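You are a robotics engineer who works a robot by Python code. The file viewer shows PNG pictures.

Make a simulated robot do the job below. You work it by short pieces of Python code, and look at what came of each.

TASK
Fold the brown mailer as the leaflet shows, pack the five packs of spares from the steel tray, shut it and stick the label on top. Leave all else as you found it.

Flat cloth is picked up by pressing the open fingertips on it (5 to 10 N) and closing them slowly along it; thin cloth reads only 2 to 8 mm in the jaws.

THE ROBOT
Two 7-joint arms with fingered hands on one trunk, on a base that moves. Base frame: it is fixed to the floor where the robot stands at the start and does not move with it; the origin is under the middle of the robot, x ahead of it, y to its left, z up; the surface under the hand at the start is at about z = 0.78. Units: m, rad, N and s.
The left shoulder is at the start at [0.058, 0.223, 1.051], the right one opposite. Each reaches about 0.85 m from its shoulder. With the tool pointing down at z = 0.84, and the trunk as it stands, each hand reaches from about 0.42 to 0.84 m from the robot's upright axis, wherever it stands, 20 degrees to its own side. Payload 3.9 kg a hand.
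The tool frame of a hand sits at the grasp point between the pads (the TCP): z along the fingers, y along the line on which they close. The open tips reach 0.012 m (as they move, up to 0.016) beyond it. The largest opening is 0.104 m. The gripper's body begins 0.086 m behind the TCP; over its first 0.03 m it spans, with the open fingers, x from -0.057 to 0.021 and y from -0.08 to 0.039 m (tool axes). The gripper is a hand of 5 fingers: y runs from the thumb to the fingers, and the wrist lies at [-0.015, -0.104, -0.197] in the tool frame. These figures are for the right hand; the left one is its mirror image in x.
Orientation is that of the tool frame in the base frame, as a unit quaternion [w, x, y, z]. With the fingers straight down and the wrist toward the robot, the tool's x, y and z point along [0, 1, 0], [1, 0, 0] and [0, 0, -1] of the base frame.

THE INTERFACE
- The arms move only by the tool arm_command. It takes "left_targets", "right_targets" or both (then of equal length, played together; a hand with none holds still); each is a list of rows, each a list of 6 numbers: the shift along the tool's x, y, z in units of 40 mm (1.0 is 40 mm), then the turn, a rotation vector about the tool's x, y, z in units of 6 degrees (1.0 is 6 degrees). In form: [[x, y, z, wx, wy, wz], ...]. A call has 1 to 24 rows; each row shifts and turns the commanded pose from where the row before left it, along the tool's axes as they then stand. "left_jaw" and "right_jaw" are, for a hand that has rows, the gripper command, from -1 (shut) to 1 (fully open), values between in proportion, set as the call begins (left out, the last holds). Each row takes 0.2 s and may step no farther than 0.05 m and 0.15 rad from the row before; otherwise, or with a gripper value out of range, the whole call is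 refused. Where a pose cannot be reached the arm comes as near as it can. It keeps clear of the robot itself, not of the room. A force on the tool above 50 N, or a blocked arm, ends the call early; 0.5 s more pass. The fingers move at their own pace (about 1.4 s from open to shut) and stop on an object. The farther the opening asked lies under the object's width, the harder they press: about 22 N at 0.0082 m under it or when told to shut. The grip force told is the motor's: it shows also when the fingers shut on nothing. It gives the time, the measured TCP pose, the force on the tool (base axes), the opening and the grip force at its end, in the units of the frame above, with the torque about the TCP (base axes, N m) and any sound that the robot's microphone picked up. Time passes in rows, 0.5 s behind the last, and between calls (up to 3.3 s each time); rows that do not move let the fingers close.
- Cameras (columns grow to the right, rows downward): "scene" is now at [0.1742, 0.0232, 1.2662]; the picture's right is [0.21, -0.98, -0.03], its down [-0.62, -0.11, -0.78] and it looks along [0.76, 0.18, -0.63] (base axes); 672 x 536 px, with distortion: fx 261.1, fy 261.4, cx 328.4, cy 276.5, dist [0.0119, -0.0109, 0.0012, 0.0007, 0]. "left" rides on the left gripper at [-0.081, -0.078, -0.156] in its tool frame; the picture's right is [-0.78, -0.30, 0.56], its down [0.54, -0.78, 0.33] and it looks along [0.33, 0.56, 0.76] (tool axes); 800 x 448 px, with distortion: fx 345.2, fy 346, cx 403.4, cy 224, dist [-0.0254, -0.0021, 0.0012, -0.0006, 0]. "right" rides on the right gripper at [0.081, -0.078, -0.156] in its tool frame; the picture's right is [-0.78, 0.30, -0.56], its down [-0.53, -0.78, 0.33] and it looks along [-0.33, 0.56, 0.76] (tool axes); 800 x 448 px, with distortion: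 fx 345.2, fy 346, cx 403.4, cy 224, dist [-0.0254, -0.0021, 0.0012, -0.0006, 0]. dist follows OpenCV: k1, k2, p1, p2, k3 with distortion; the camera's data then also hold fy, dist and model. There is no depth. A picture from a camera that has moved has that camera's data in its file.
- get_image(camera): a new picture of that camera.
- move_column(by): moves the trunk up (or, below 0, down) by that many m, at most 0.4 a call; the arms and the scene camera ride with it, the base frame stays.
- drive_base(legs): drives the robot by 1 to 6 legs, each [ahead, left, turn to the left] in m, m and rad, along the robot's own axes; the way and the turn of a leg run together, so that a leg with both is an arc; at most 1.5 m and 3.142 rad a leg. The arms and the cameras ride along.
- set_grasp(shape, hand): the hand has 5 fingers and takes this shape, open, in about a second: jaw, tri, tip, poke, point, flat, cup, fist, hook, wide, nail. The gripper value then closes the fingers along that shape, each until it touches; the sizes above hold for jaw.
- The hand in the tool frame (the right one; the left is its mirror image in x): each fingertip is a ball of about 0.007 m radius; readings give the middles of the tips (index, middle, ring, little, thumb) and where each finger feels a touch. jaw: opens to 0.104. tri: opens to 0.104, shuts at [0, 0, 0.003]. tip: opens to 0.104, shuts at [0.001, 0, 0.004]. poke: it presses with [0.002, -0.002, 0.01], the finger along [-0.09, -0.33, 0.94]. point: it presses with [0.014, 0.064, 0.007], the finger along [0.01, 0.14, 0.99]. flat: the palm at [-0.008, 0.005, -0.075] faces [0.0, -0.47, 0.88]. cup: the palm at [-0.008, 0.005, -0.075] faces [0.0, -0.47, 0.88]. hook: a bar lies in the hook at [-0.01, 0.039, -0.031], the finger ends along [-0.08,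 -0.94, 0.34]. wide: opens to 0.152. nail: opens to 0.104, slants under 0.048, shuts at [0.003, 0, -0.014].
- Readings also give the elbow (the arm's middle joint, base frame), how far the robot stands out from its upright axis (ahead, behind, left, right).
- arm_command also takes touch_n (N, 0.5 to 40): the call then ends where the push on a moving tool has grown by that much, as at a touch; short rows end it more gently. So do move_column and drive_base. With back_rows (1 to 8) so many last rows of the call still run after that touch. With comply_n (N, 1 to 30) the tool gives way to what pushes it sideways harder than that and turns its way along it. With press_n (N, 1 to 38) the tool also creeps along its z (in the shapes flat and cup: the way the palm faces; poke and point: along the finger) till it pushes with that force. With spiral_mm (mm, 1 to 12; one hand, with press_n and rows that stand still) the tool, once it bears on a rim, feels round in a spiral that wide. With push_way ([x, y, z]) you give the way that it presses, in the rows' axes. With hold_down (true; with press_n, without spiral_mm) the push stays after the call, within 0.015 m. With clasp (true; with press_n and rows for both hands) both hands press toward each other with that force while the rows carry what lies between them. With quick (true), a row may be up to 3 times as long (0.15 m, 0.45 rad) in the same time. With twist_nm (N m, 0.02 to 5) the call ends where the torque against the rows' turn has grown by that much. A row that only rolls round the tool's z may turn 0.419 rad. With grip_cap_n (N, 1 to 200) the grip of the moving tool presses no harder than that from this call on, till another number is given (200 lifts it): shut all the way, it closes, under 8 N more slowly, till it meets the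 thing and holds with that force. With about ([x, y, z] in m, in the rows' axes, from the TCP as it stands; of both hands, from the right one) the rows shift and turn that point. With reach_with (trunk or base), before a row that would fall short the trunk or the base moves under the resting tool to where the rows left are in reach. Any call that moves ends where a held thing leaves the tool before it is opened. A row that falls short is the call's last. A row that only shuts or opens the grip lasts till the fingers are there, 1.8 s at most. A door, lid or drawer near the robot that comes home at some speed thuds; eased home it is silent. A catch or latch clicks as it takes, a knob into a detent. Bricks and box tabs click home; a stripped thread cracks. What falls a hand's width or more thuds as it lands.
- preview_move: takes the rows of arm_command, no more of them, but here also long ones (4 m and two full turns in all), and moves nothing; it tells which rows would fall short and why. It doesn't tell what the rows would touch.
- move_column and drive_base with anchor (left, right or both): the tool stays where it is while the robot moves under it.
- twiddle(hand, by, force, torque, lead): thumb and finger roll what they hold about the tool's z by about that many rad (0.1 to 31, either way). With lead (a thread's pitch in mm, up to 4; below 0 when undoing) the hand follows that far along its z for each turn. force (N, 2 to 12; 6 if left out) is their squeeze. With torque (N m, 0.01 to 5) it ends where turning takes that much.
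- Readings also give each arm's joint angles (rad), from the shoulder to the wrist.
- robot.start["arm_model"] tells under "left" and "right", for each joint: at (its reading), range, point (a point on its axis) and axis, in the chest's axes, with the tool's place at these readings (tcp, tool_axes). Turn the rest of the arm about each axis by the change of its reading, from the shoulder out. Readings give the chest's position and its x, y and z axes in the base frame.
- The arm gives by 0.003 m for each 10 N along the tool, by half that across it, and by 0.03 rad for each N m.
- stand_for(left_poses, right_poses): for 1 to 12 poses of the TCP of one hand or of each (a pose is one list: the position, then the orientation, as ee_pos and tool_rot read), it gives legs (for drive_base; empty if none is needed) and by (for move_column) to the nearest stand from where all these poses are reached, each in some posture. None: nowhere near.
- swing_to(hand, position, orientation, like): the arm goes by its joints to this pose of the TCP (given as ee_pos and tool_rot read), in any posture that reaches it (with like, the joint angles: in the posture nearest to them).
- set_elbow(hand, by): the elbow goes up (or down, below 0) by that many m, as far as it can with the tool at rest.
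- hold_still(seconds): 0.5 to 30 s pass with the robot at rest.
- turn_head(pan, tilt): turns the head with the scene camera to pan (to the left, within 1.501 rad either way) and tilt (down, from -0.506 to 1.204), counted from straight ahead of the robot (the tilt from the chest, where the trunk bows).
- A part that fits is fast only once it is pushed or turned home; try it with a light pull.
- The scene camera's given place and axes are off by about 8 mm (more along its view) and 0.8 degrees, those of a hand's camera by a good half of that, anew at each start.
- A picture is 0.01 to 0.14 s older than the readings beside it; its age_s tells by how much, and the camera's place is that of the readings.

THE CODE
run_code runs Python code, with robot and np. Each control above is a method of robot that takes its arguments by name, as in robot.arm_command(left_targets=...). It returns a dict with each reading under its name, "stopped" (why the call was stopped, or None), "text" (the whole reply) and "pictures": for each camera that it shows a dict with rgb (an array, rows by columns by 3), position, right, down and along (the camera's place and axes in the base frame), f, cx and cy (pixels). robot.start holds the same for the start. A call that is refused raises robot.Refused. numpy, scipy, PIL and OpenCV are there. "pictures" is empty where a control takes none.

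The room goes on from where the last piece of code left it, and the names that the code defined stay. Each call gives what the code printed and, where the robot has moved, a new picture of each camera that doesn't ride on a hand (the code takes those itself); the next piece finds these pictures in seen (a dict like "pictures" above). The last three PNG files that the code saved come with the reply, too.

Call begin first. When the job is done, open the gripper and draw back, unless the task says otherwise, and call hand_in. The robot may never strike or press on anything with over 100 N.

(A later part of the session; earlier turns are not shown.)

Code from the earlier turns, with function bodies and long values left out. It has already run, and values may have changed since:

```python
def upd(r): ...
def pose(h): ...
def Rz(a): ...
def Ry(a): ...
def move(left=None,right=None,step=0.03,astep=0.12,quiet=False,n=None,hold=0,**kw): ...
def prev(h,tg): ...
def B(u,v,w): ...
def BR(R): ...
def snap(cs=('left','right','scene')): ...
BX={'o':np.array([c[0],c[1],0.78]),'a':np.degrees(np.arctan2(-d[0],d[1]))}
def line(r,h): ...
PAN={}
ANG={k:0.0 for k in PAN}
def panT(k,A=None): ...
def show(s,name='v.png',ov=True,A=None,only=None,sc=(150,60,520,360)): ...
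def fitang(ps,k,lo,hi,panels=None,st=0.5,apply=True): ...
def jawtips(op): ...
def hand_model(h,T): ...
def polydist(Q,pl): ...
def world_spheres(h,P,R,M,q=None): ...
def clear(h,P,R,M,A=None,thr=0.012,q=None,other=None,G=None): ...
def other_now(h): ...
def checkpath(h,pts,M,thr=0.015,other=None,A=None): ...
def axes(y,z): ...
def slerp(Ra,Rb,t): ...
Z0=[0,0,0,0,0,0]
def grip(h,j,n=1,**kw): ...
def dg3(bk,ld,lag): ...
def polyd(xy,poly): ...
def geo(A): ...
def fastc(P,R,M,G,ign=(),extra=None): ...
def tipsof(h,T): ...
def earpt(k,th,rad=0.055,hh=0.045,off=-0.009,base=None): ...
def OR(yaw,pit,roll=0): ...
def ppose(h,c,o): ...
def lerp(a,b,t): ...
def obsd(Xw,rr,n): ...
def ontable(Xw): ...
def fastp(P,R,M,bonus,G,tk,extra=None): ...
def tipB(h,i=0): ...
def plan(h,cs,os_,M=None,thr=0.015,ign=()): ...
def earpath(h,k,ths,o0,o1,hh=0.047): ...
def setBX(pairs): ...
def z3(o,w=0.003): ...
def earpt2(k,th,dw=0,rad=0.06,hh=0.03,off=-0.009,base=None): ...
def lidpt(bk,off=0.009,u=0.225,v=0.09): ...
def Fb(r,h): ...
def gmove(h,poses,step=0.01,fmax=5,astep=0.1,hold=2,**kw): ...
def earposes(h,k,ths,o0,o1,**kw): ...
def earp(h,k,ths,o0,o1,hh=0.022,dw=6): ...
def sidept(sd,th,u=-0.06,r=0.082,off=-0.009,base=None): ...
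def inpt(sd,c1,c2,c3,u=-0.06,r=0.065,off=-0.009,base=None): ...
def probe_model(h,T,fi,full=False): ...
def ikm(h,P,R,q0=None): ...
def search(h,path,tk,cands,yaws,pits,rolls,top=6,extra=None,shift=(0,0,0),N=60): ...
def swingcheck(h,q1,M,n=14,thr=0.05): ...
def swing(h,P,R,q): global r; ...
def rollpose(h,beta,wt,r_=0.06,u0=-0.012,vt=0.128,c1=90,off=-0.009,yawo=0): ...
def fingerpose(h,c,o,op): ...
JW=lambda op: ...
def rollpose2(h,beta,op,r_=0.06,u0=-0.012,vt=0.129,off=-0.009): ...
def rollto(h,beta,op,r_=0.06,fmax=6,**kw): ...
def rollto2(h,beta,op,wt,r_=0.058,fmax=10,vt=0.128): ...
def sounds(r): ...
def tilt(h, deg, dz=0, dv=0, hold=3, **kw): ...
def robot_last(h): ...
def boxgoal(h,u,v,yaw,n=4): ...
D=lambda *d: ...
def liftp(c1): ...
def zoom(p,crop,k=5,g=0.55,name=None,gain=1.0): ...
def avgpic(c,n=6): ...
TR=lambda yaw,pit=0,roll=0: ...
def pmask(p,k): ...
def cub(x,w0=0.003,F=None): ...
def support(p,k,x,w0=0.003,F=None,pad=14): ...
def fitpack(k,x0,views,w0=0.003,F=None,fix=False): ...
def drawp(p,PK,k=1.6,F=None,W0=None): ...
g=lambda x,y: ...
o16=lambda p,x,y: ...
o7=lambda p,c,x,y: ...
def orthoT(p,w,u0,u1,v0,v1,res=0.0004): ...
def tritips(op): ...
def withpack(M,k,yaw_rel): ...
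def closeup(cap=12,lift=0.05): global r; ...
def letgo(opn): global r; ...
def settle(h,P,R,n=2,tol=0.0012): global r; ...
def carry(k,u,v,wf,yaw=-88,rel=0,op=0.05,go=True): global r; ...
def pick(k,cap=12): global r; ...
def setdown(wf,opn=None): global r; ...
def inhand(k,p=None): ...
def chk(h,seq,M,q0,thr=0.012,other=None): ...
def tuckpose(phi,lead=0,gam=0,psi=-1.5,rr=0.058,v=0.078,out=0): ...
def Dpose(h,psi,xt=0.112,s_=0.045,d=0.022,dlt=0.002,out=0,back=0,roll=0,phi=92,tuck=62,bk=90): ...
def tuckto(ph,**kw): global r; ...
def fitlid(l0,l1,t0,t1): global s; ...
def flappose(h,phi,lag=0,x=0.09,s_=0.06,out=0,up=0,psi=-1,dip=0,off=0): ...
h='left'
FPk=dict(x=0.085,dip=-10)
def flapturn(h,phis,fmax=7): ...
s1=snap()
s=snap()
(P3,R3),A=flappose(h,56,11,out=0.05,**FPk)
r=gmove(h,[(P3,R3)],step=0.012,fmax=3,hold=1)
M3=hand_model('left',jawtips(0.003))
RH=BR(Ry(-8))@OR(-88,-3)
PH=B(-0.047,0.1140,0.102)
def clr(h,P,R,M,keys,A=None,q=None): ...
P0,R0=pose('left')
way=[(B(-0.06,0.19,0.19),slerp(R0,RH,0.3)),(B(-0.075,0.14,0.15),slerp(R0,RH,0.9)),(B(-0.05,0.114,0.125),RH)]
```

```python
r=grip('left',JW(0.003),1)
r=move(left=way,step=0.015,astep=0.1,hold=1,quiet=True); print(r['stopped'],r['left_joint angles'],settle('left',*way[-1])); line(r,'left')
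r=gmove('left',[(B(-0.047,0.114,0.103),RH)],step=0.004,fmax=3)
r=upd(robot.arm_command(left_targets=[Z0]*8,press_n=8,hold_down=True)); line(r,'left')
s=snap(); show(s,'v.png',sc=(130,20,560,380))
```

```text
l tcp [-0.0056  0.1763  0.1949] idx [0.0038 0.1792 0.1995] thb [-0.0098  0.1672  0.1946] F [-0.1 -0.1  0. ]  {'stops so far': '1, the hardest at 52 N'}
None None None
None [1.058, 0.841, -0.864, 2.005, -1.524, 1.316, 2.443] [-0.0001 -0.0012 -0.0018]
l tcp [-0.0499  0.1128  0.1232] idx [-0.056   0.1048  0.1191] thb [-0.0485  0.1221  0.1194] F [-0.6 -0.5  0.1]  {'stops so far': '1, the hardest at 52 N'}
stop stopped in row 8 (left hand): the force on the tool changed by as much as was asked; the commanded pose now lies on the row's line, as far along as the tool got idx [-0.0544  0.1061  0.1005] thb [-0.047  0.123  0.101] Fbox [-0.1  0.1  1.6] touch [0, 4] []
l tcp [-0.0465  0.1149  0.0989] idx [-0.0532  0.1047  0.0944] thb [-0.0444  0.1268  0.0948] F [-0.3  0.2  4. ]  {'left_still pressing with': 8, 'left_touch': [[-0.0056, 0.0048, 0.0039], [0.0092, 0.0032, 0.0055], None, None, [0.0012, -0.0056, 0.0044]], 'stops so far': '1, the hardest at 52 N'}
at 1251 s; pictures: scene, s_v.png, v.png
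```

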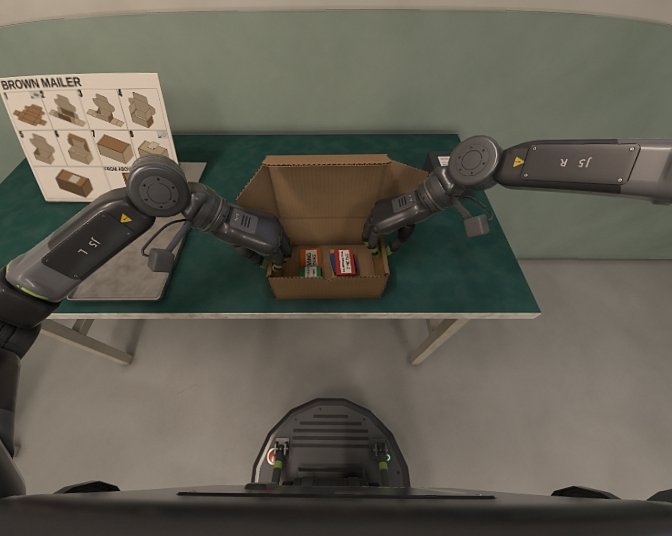

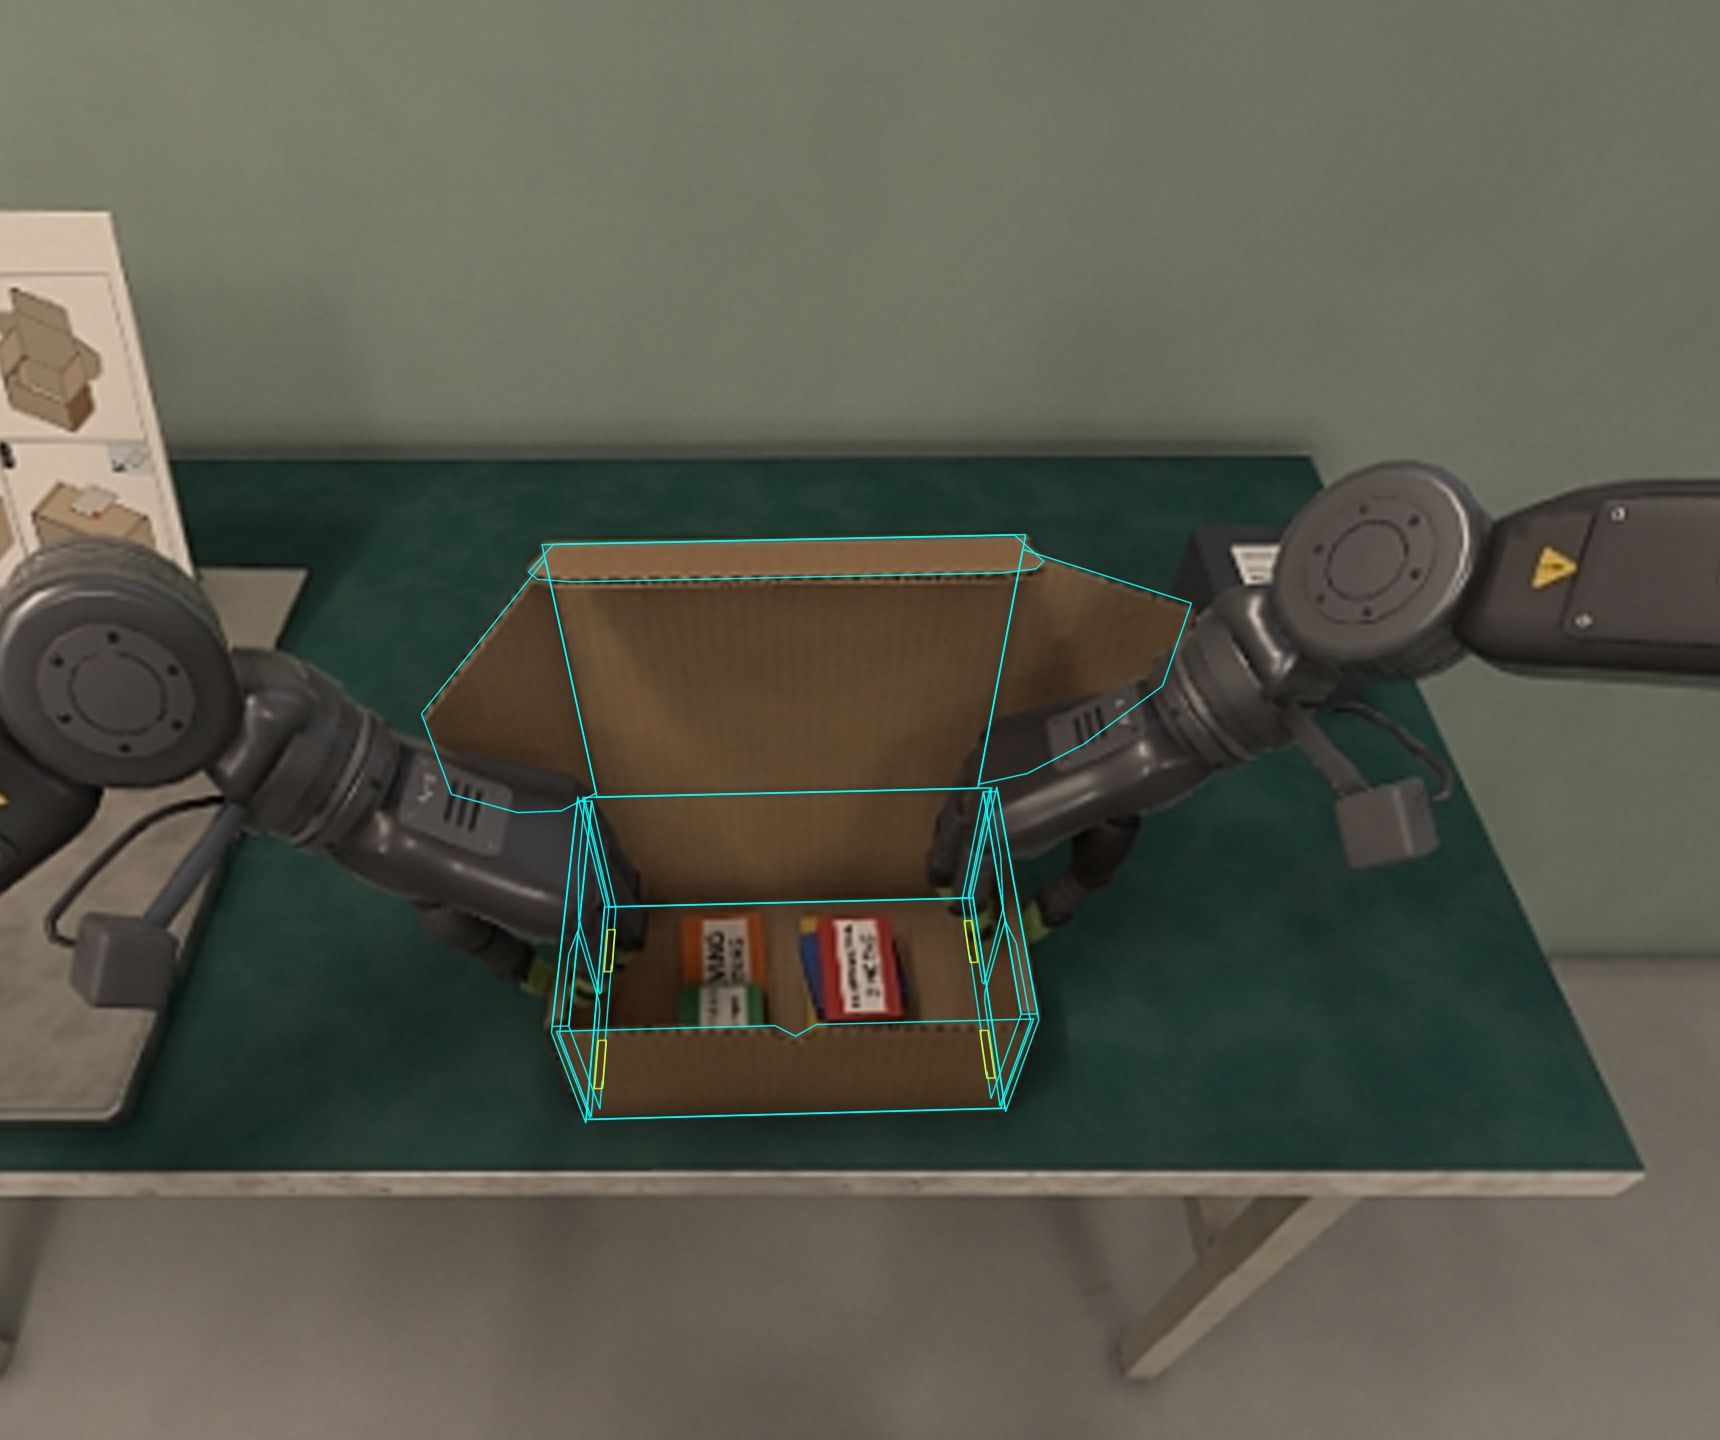

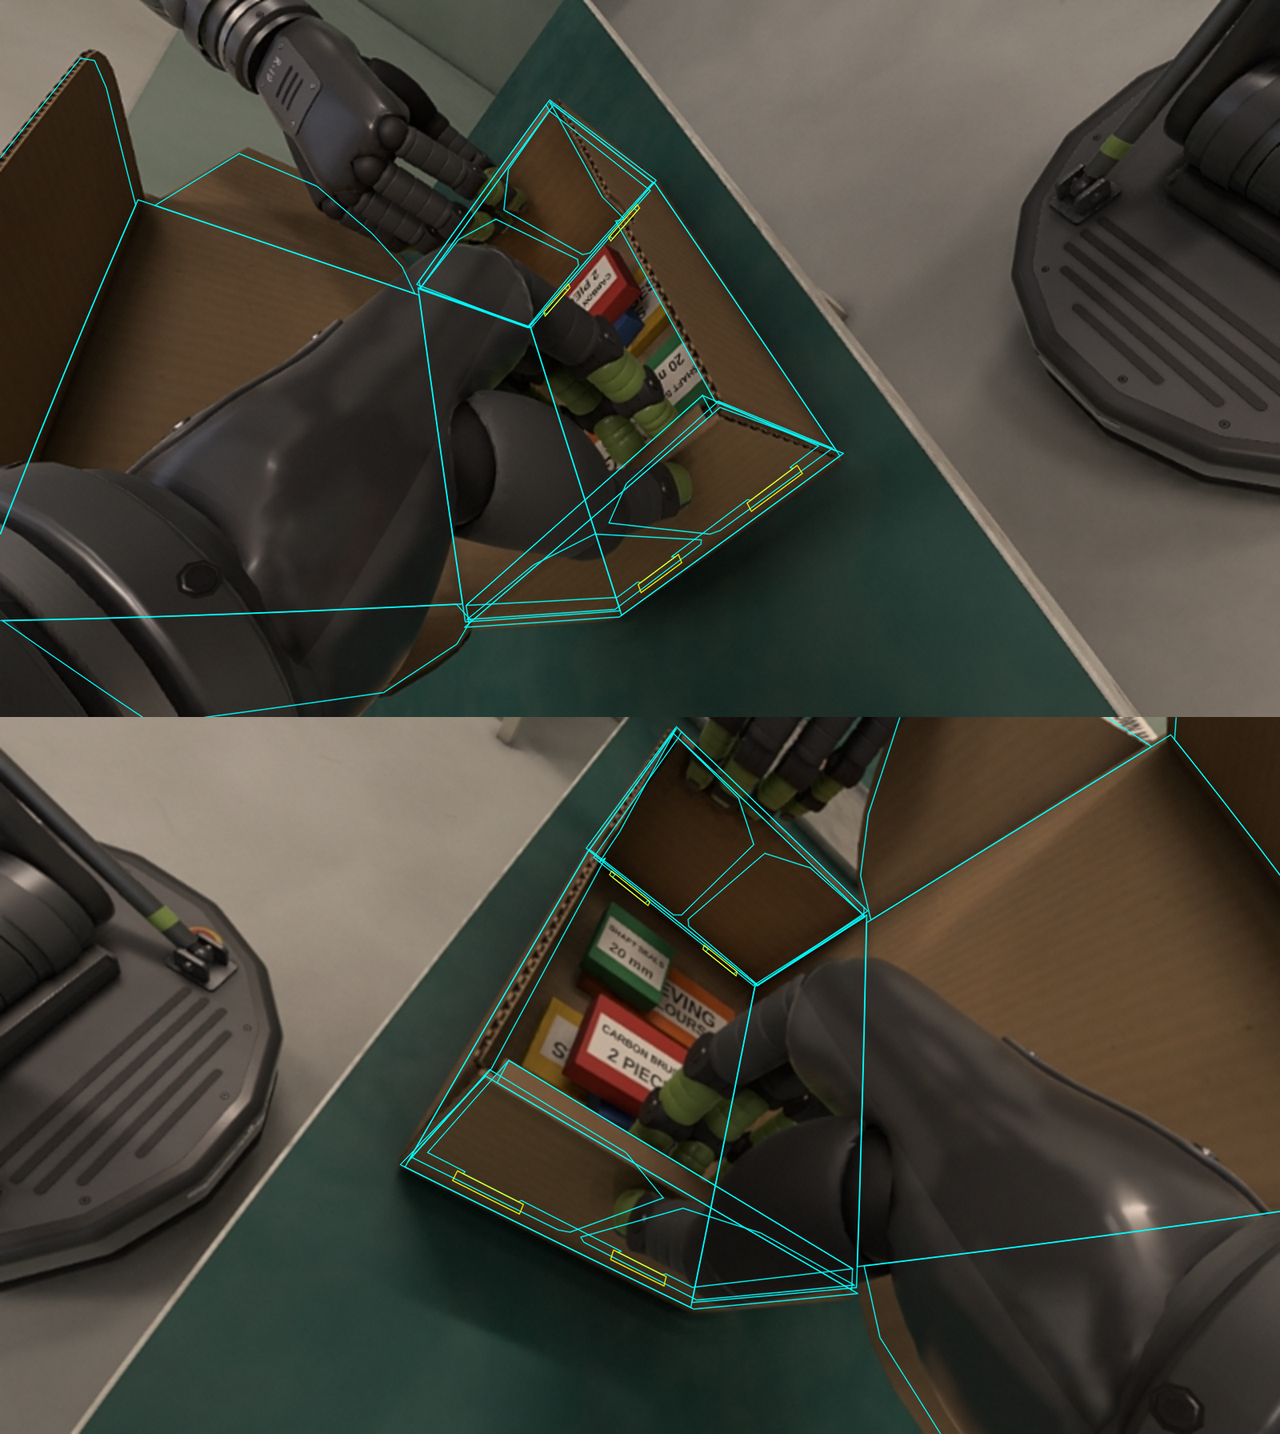

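```python
r=upd(robot.hold_still(seconds=1.0)); line(r,'left')
r=upd(robot.arm_command(left_targets=[Z0]*6,left_jaw=-1,grip_cap_n=16,press_n=6,hold_down=True)); line(r,'left'); print(r['left_opening'],sounds(r) if callable(sounds) else '')
h='right'
r=grip(h,JW(0.04),1)
P0,R0=pose(h)
r=gmove(h,[(P0+D(0,0,0.028),R0)],step=0.007,fmax=4,hold=1)
M4r=hand_model(h,jawtips(0.04)); Mr=hand_model(h,jawtips(0.004))
P0,R0=pose(h)
(P1,R1),A=flappose(h,0,-8,out=0.075,**FPk)
way=[(B(-0.025,-0.17,0.14),R0),(B(-0.01,-0.24,0.17),slerp(R0,R1,0.5)),(B(0.04,-0.255,0.195),slerp(R0,R1,0.9)),(P1,R1)]
checkpath(h,way,M4r,thr=0.015,other=other_now('left'))
seq=[flappose(h,0,-8,**FPk)[0]]+[flappose(h,ph,lg,**FPk)[0] for ph,lg in ((20,-1),(40,6),(60,13),(75,18),(86,22))]
_=prev(h,way+seq)
q=chk(h,[(ph,*flappose(h,ph,lg,**FPk)) for ph,lg in ((0,-8),(20,-1),(40,6),(60,13),(75,18),(86,22))],Mr,r['left_joint angles'],thr=0.0,other=other_now('left'))
line(r,'left')
```

```text
l tcp [-0.0465  0.114   0.0965] idx [-0.0536  0.1055  0.0918] thb [-0.0455  0.1252  0.0932] F [-0.   0.4  4.7]  {'left_still pressing with': 8, 'left_touch': [[-0.0073, 0.0059, 0.0039], [0.0108, 0.0025, 0.0047], None, None, [0.0007, -0.006, 0.0028]], 'stops so far': '1, the hardest at 52 N'}
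l tcp [-0.0466  0.1142  0.096 ] idx [-0.0518  0.1058  0.0916] thb [-0.0449  0.1231  0.093 ] F [0.5 0.8 6.2]  {'left_still pressing with': 6, 'left_touch': [[-0.0058, 0.0051, 0.0048], [0.0102, 0.0044, 0.0035], [0.027, 0.0019, 0.0031], None, [-0.0003, -0.0047, 0.0023]], 'stops so far': '1, the hardest at 52 N'}
0.0051 []
r tcp [-0.0121 -0.1136  0.0841] idx [-0.0177 -0.0869  0.0821] thb [-0.0137 -0.1417  0.0796] F [-0.2 -0.1  1.9]  {'stops so far': '1, the hardest at 52 N'}
None None None
ok  idx [-0.0161 -0.0879  0.1095] thb [-0.012 -0.143  0.107] Fbox [ 0.2  0.5 -0.7] touch [] []
  0 [-0.014 -0.128  0.119]  middle3/sR:12 middle3/iR:12 index3/sR:12 index3/iR:12
path checked, 1 remarks; end q [ 1.63  1.23 -1.91  1.69  0.4   0.38  2.52]
every row is in reach
right fingertips at the last pose, as now bent (base frame): [[0.445, 0.112, 0.969], [0.441, 0.111, 0.952], [0.435, 0.11, 0.936], [0.421, 0.102, 0.925], [0.426, 0.164, 0.965]]
  0 [ 1.21  1.1  -1.39  1.76 -0.18  0.15  2.97]  thumb3/dR:-0
  20 [ 1.09  1.16 -1.32  2.02 -0.19 -0.26  2.97]  
  40 [ 1.02  1.12 -1.3   2.22 -0.23 -0.72  2.97]  
  60 [ 0.98  0.96 -1.31  2.34 -0.28 -1.2   2.93]  index3/dR:-1 middle3/dR:-0
  75 [ 0.96  0.77 -1.33  2.34 -0.35 -1.54  2.88]  index3/dR:-1 middle3/dR:-0
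  86 [ 0.96  0.62 -1.34  2.31 -0.41 -1.75  2.84]  index3/dR:-2 middle3/dR:-1
l tcp [-0.0465  0.1142  0.096 ] idx [-0.0517  0.1058  0.0916] thb [-0.0448  0.1231  0.093 ] F [-1.   2.   6.1]  {'left_still pressing with': 6, 'left_touch': [[-0.0057, 0.0052, 0.0041], [0.0105, 0.0034, 0.0022], [0.0267, 0.0014, 0.0027], None, [-0.0007, -0.0055, 0.0026]], 'stops so far': '1, the hardest at 52 N'}
at 1257 s; pictures: scene
```

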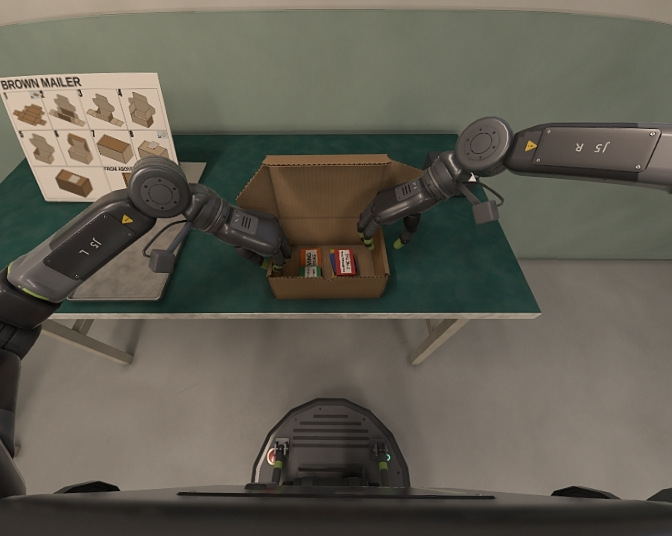

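```python
way=[(P0+D(0,0,0.012),R0)]+way
r=move(right=way,step=0.018,astep=0.1,hold=1,quiet=True); print(r['stopped'],r['right_joint angles'],settle(h,P1,R1)); line(r,h)
s=snap(); fitang(s,'dR',-10,10,['dR']); show(s,'v.png',sc=(130,20,560,380))
```

```text
None [1.593, 1.239, -1.859, 1.703, 0.387, 0.377, 2.524] [ 0.0014 -0.0008 -0.0002]
r tcp [ 0.0735 -0.2407  0.1946] idx [ 0.1005 -0.2401  0.1991] thb [ 0.0459 -0.2337  0.1961] F [0.1 0.  0.4]  {'stops so far': '1, the hardest at 52 N'}
dR -> 3.5 score 26.1 median 15.5
at 1267 s; pictures: scene, s_v.png, v.png
```

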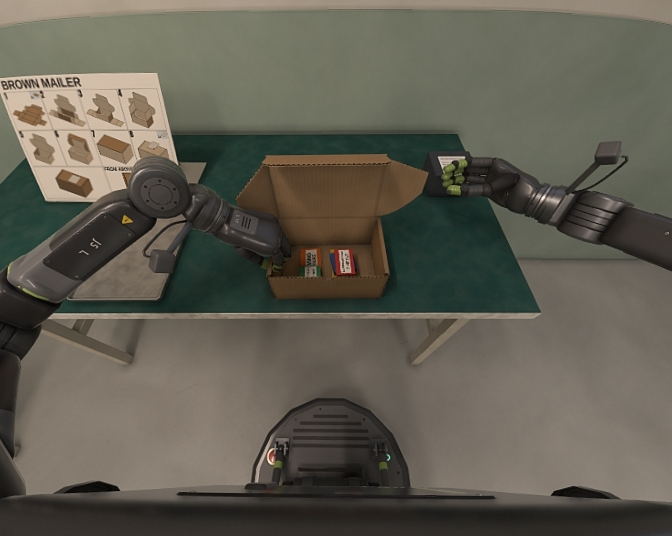

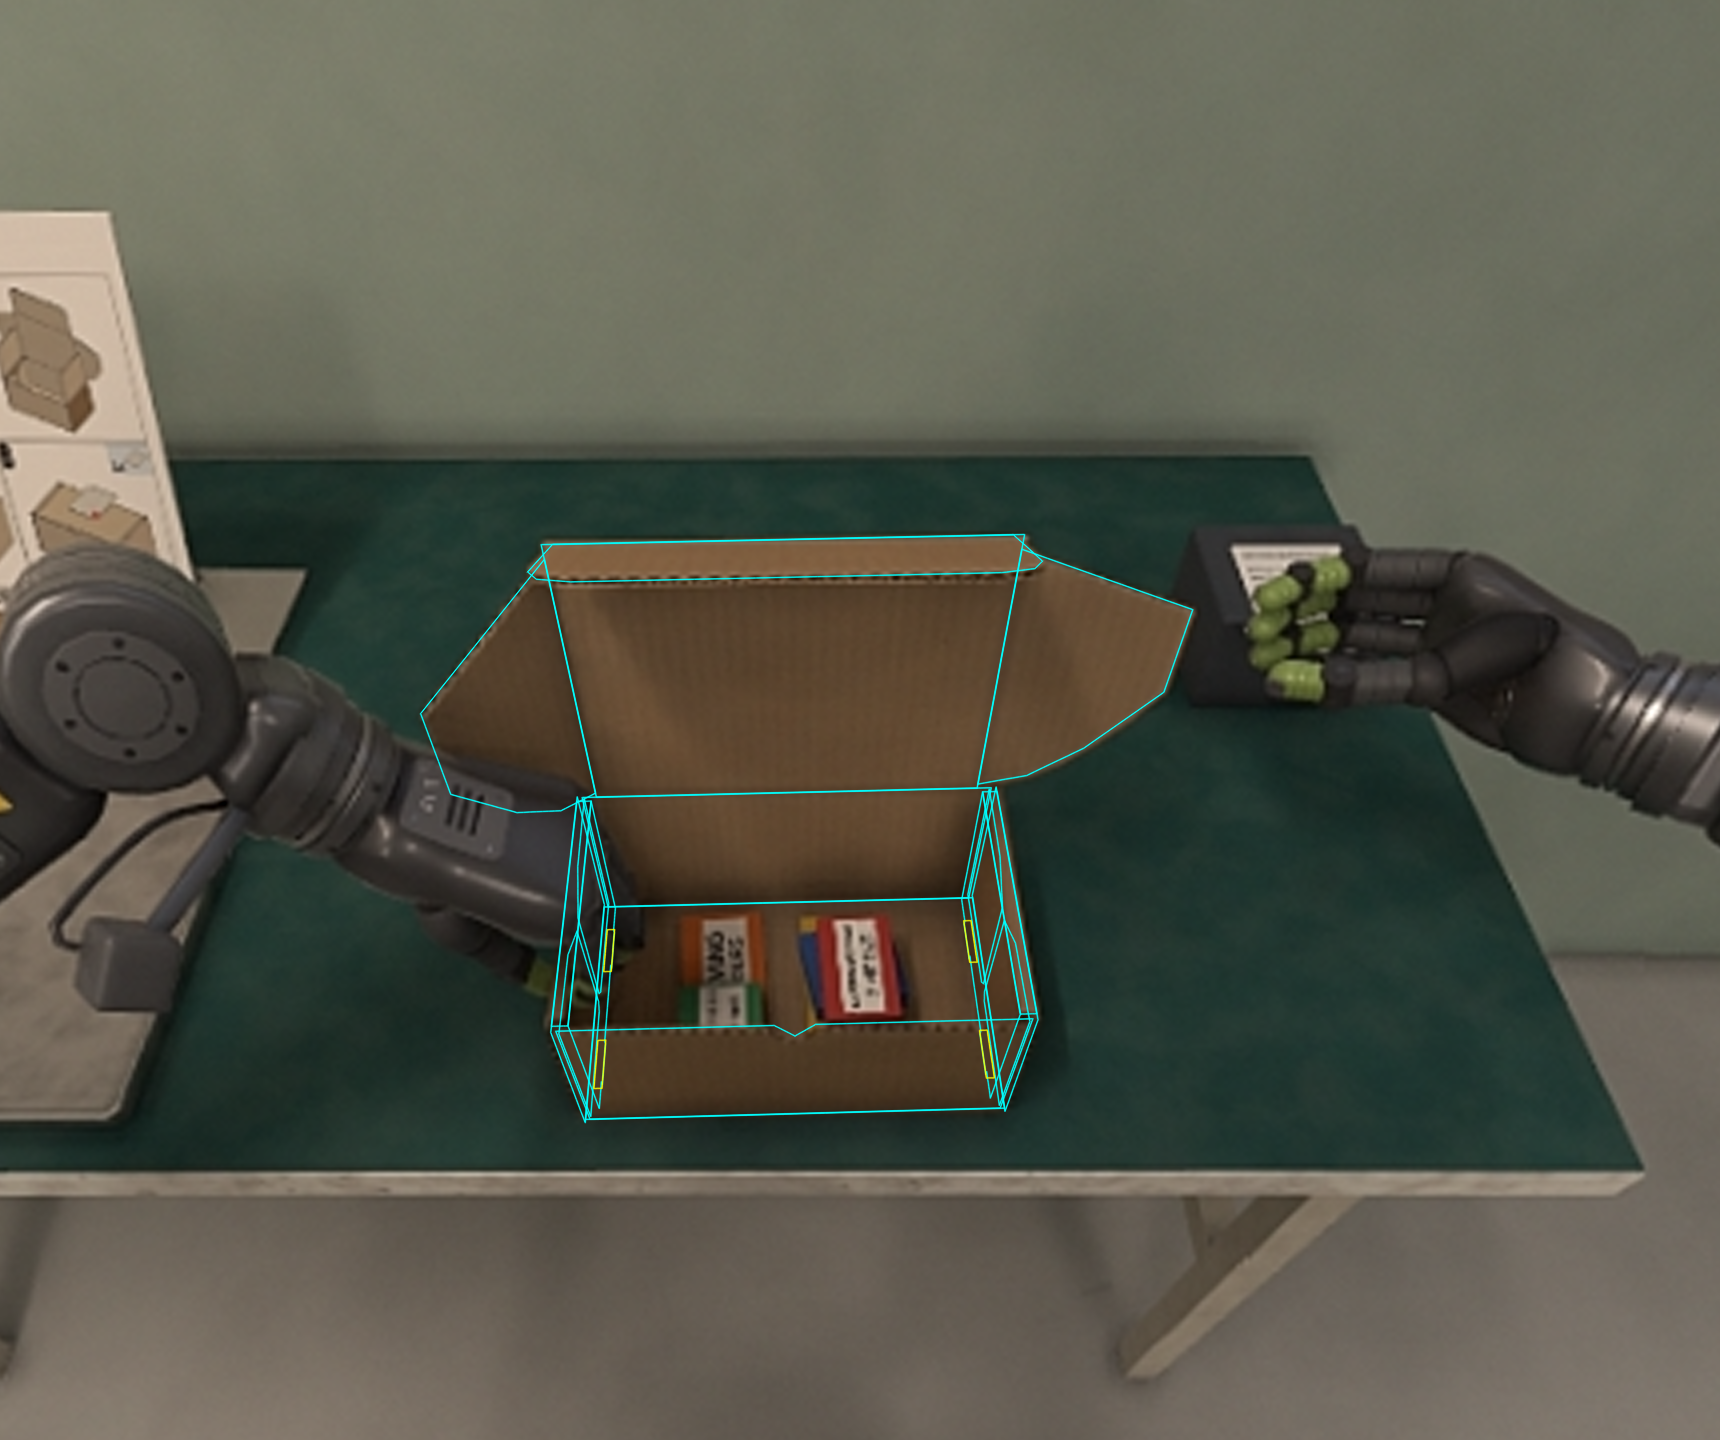

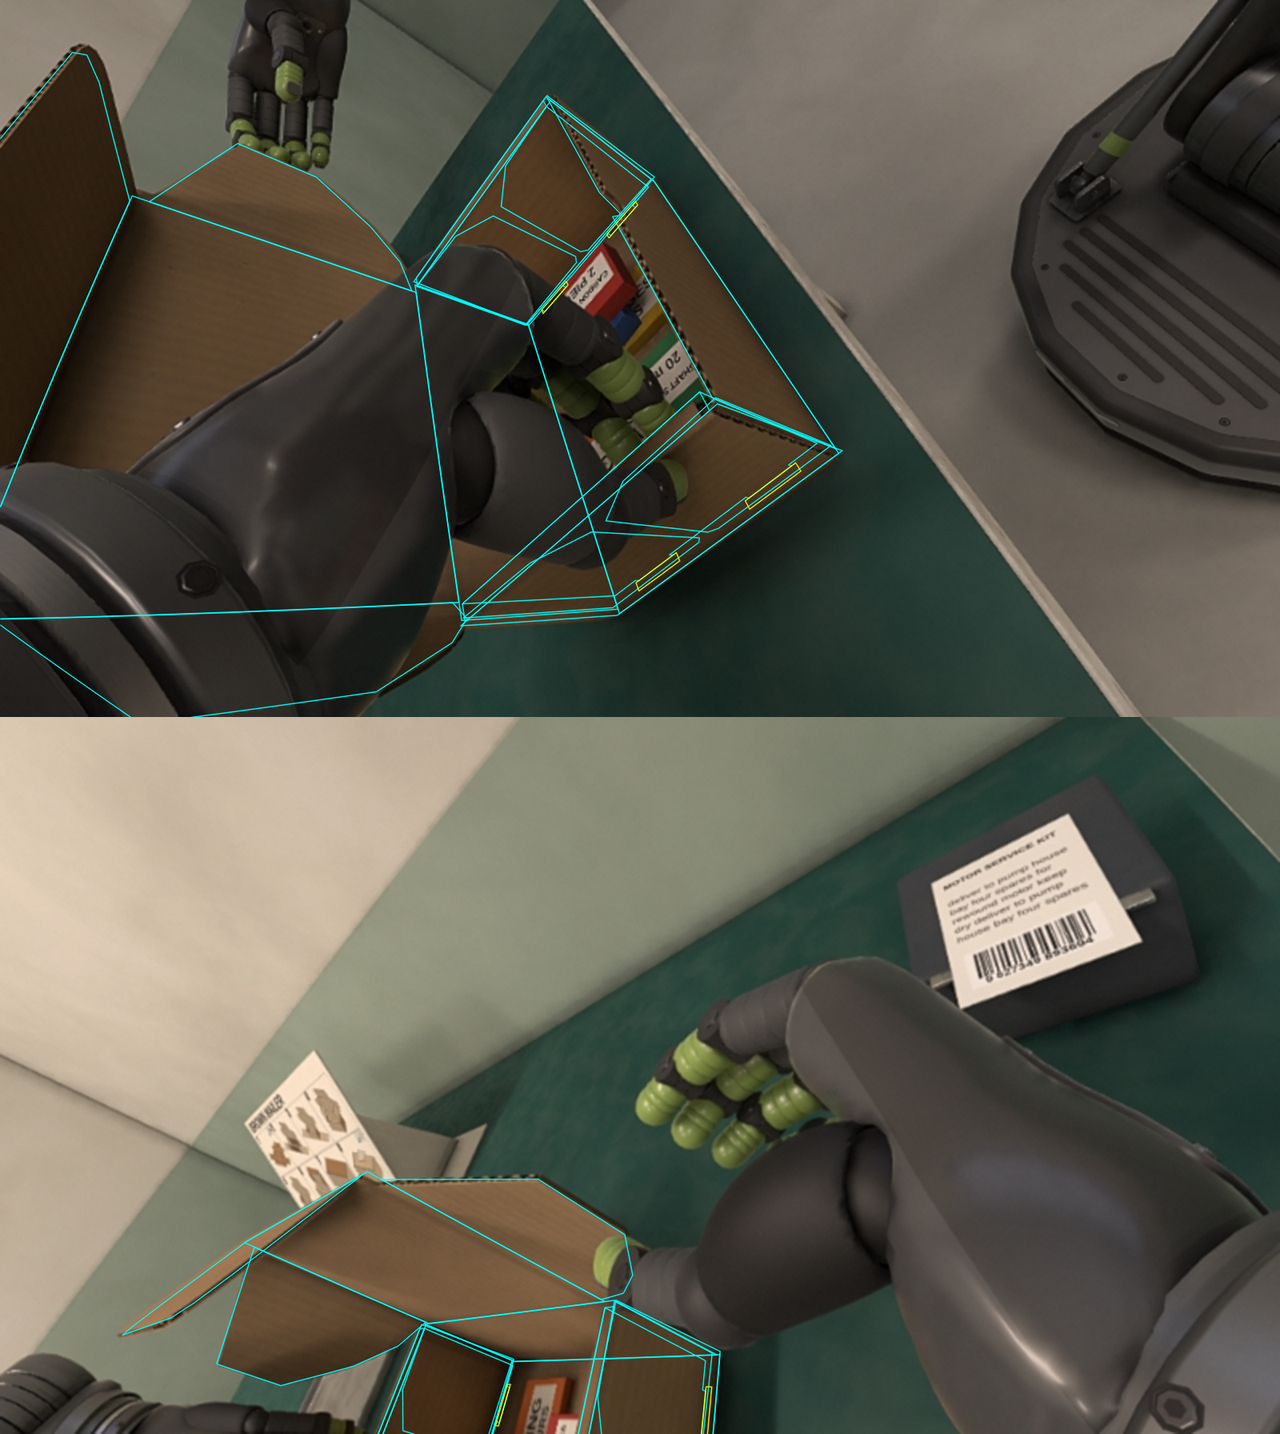

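```python
SLBL=dict(s['right'])
(P2,R2),A=flappose(h,3,-7,**FPk)
r=gmove(h,[(P2,R2)],step=0.01,fmax=3); print(settle(h,P2,R2), r['right_joint angles'])
assert not r['stopped']
r=grip(h,JW(0.01),1); r=grip(h,-1,1,grip_cap_n=4)
r=flapturn(h,[12,23,34,45]); print(r['right_joint angles'])
if not r['stopped']:
    r=flapturn(h,[55,65,75,86]); print(r['right_joint angles'])
    ANG['dR']=88; s1=snap()
    r=flapturn(h,[75,65,56]); r=grip(h,JW(0.04),1,grip_cap_n=200)
    fitang(s1,'dR',75,100,['dR'])
s=snap(); fitang(s,'lid',-5,10,['lid','tuck']); fitang(s,'dR',30,80,['dR']); show(s,'v.png',sc=(130,20,560,380)); line(r,'left')
```

```text
ok  idx [ 0.1052 -0.1667  0.1857] thb [ 0.051 -0.158  0.183] Fbox [-0.4  0.1  0. ] touch [] []
[-0.0003  0.0001 -0.0003] [1.344, 1.126, -1.574, 1.806, 0.529, 0.106, 2.32]
r tcp [ 0.0782 -0.1669  0.1813] idx [ 0.0904 -0.165   0.1855] thb [ 0.0684 -0.1639  0.1816] F [ 0.3  0.1 -0.1]  {'stops so far': '1, the hardest at 52 N'}
None None None
r tcp [ 0.079  -0.1675  0.181 ] idx [ 0.0857 -0.1635  0.1859] thb [ 0.0698 -0.1627  0.1811] F [ 0.1 -0.2  0.3]  {'right_touch': [[0.0065, -0.0016, 0.0034], [-0.0123, 0.0005, 0.004], [-0.0278, 0.0005, -0.0005], None, [-0.0003, -0.0046, 0.0037]], 'stops so far': '1, the hardest at 52 N'}
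None None [[0.0065, -0.0016, 0.0034], [-0.0123, 0.0005, 0.004], [-0.0278, 0.0005, -0.0005], None, [-0.0003, -0.0046, 0.0037]]
ok  idx [ 0.0471 -0.1509  0.1886] thb [ 0.034 -0.143  0.182] Fbox [ 1.2 -2.9 -1.2] touch [0, 1, 2, 4] []
[0.407, 0.829, -0.56, 2.265, 0.017, -0.796, 2.337]
ok  idx [ 0.0308 -0.1151  0.1909] thb [ 0.023 -0.101  0.186] Fbox [ 1.  -4.7 -0.3] touch [0, 1, 2, 4] []
[0.387, 0.3, -0.75, 2.302, -0.681, -1.44, 2.302]
ok  idx [ 0.041  -0.1403  0.1881] thb [ 0.029 -0.131  0.183] Fbox [ 1.4 -0.2 -0.5] touch [0, 1, 4] []
r tcp [ 0.032  -0.14    0.1825] idx [ 0.0553 -0.1553  0.1868] thb [ 0.0137 -0.1181  0.1821] F [ 0.2 -0.1 -0.4]  {'stops so far': '1, the hardest at 52 N'}
None None None
dR -> 87.0 score 12.9 median 8.5
lid -> 1.0 score 67.9 median 34.3
dR -> 53.5 score 24.8 median 12.1
l tcp [-0.0458  0.1145  0.0948] idx [-0.053   0.1059  0.0901] thb [-0.0443  0.1254  0.0924] F [0.7 2.2 5.9]  {'left_still pressing with': 6, 'left_touch': [[-0.007, 0.0054, 0.0045], [0.0114, 0.0027, 0.0033], [0.0277, 0.0015, 0.0015], None, [0.0009, -0.0054, 0.0038]], 'stops so far': '1, the hardest at 52 N'}
at 1282 s; pictures: scene, s_v.png, v.png
```

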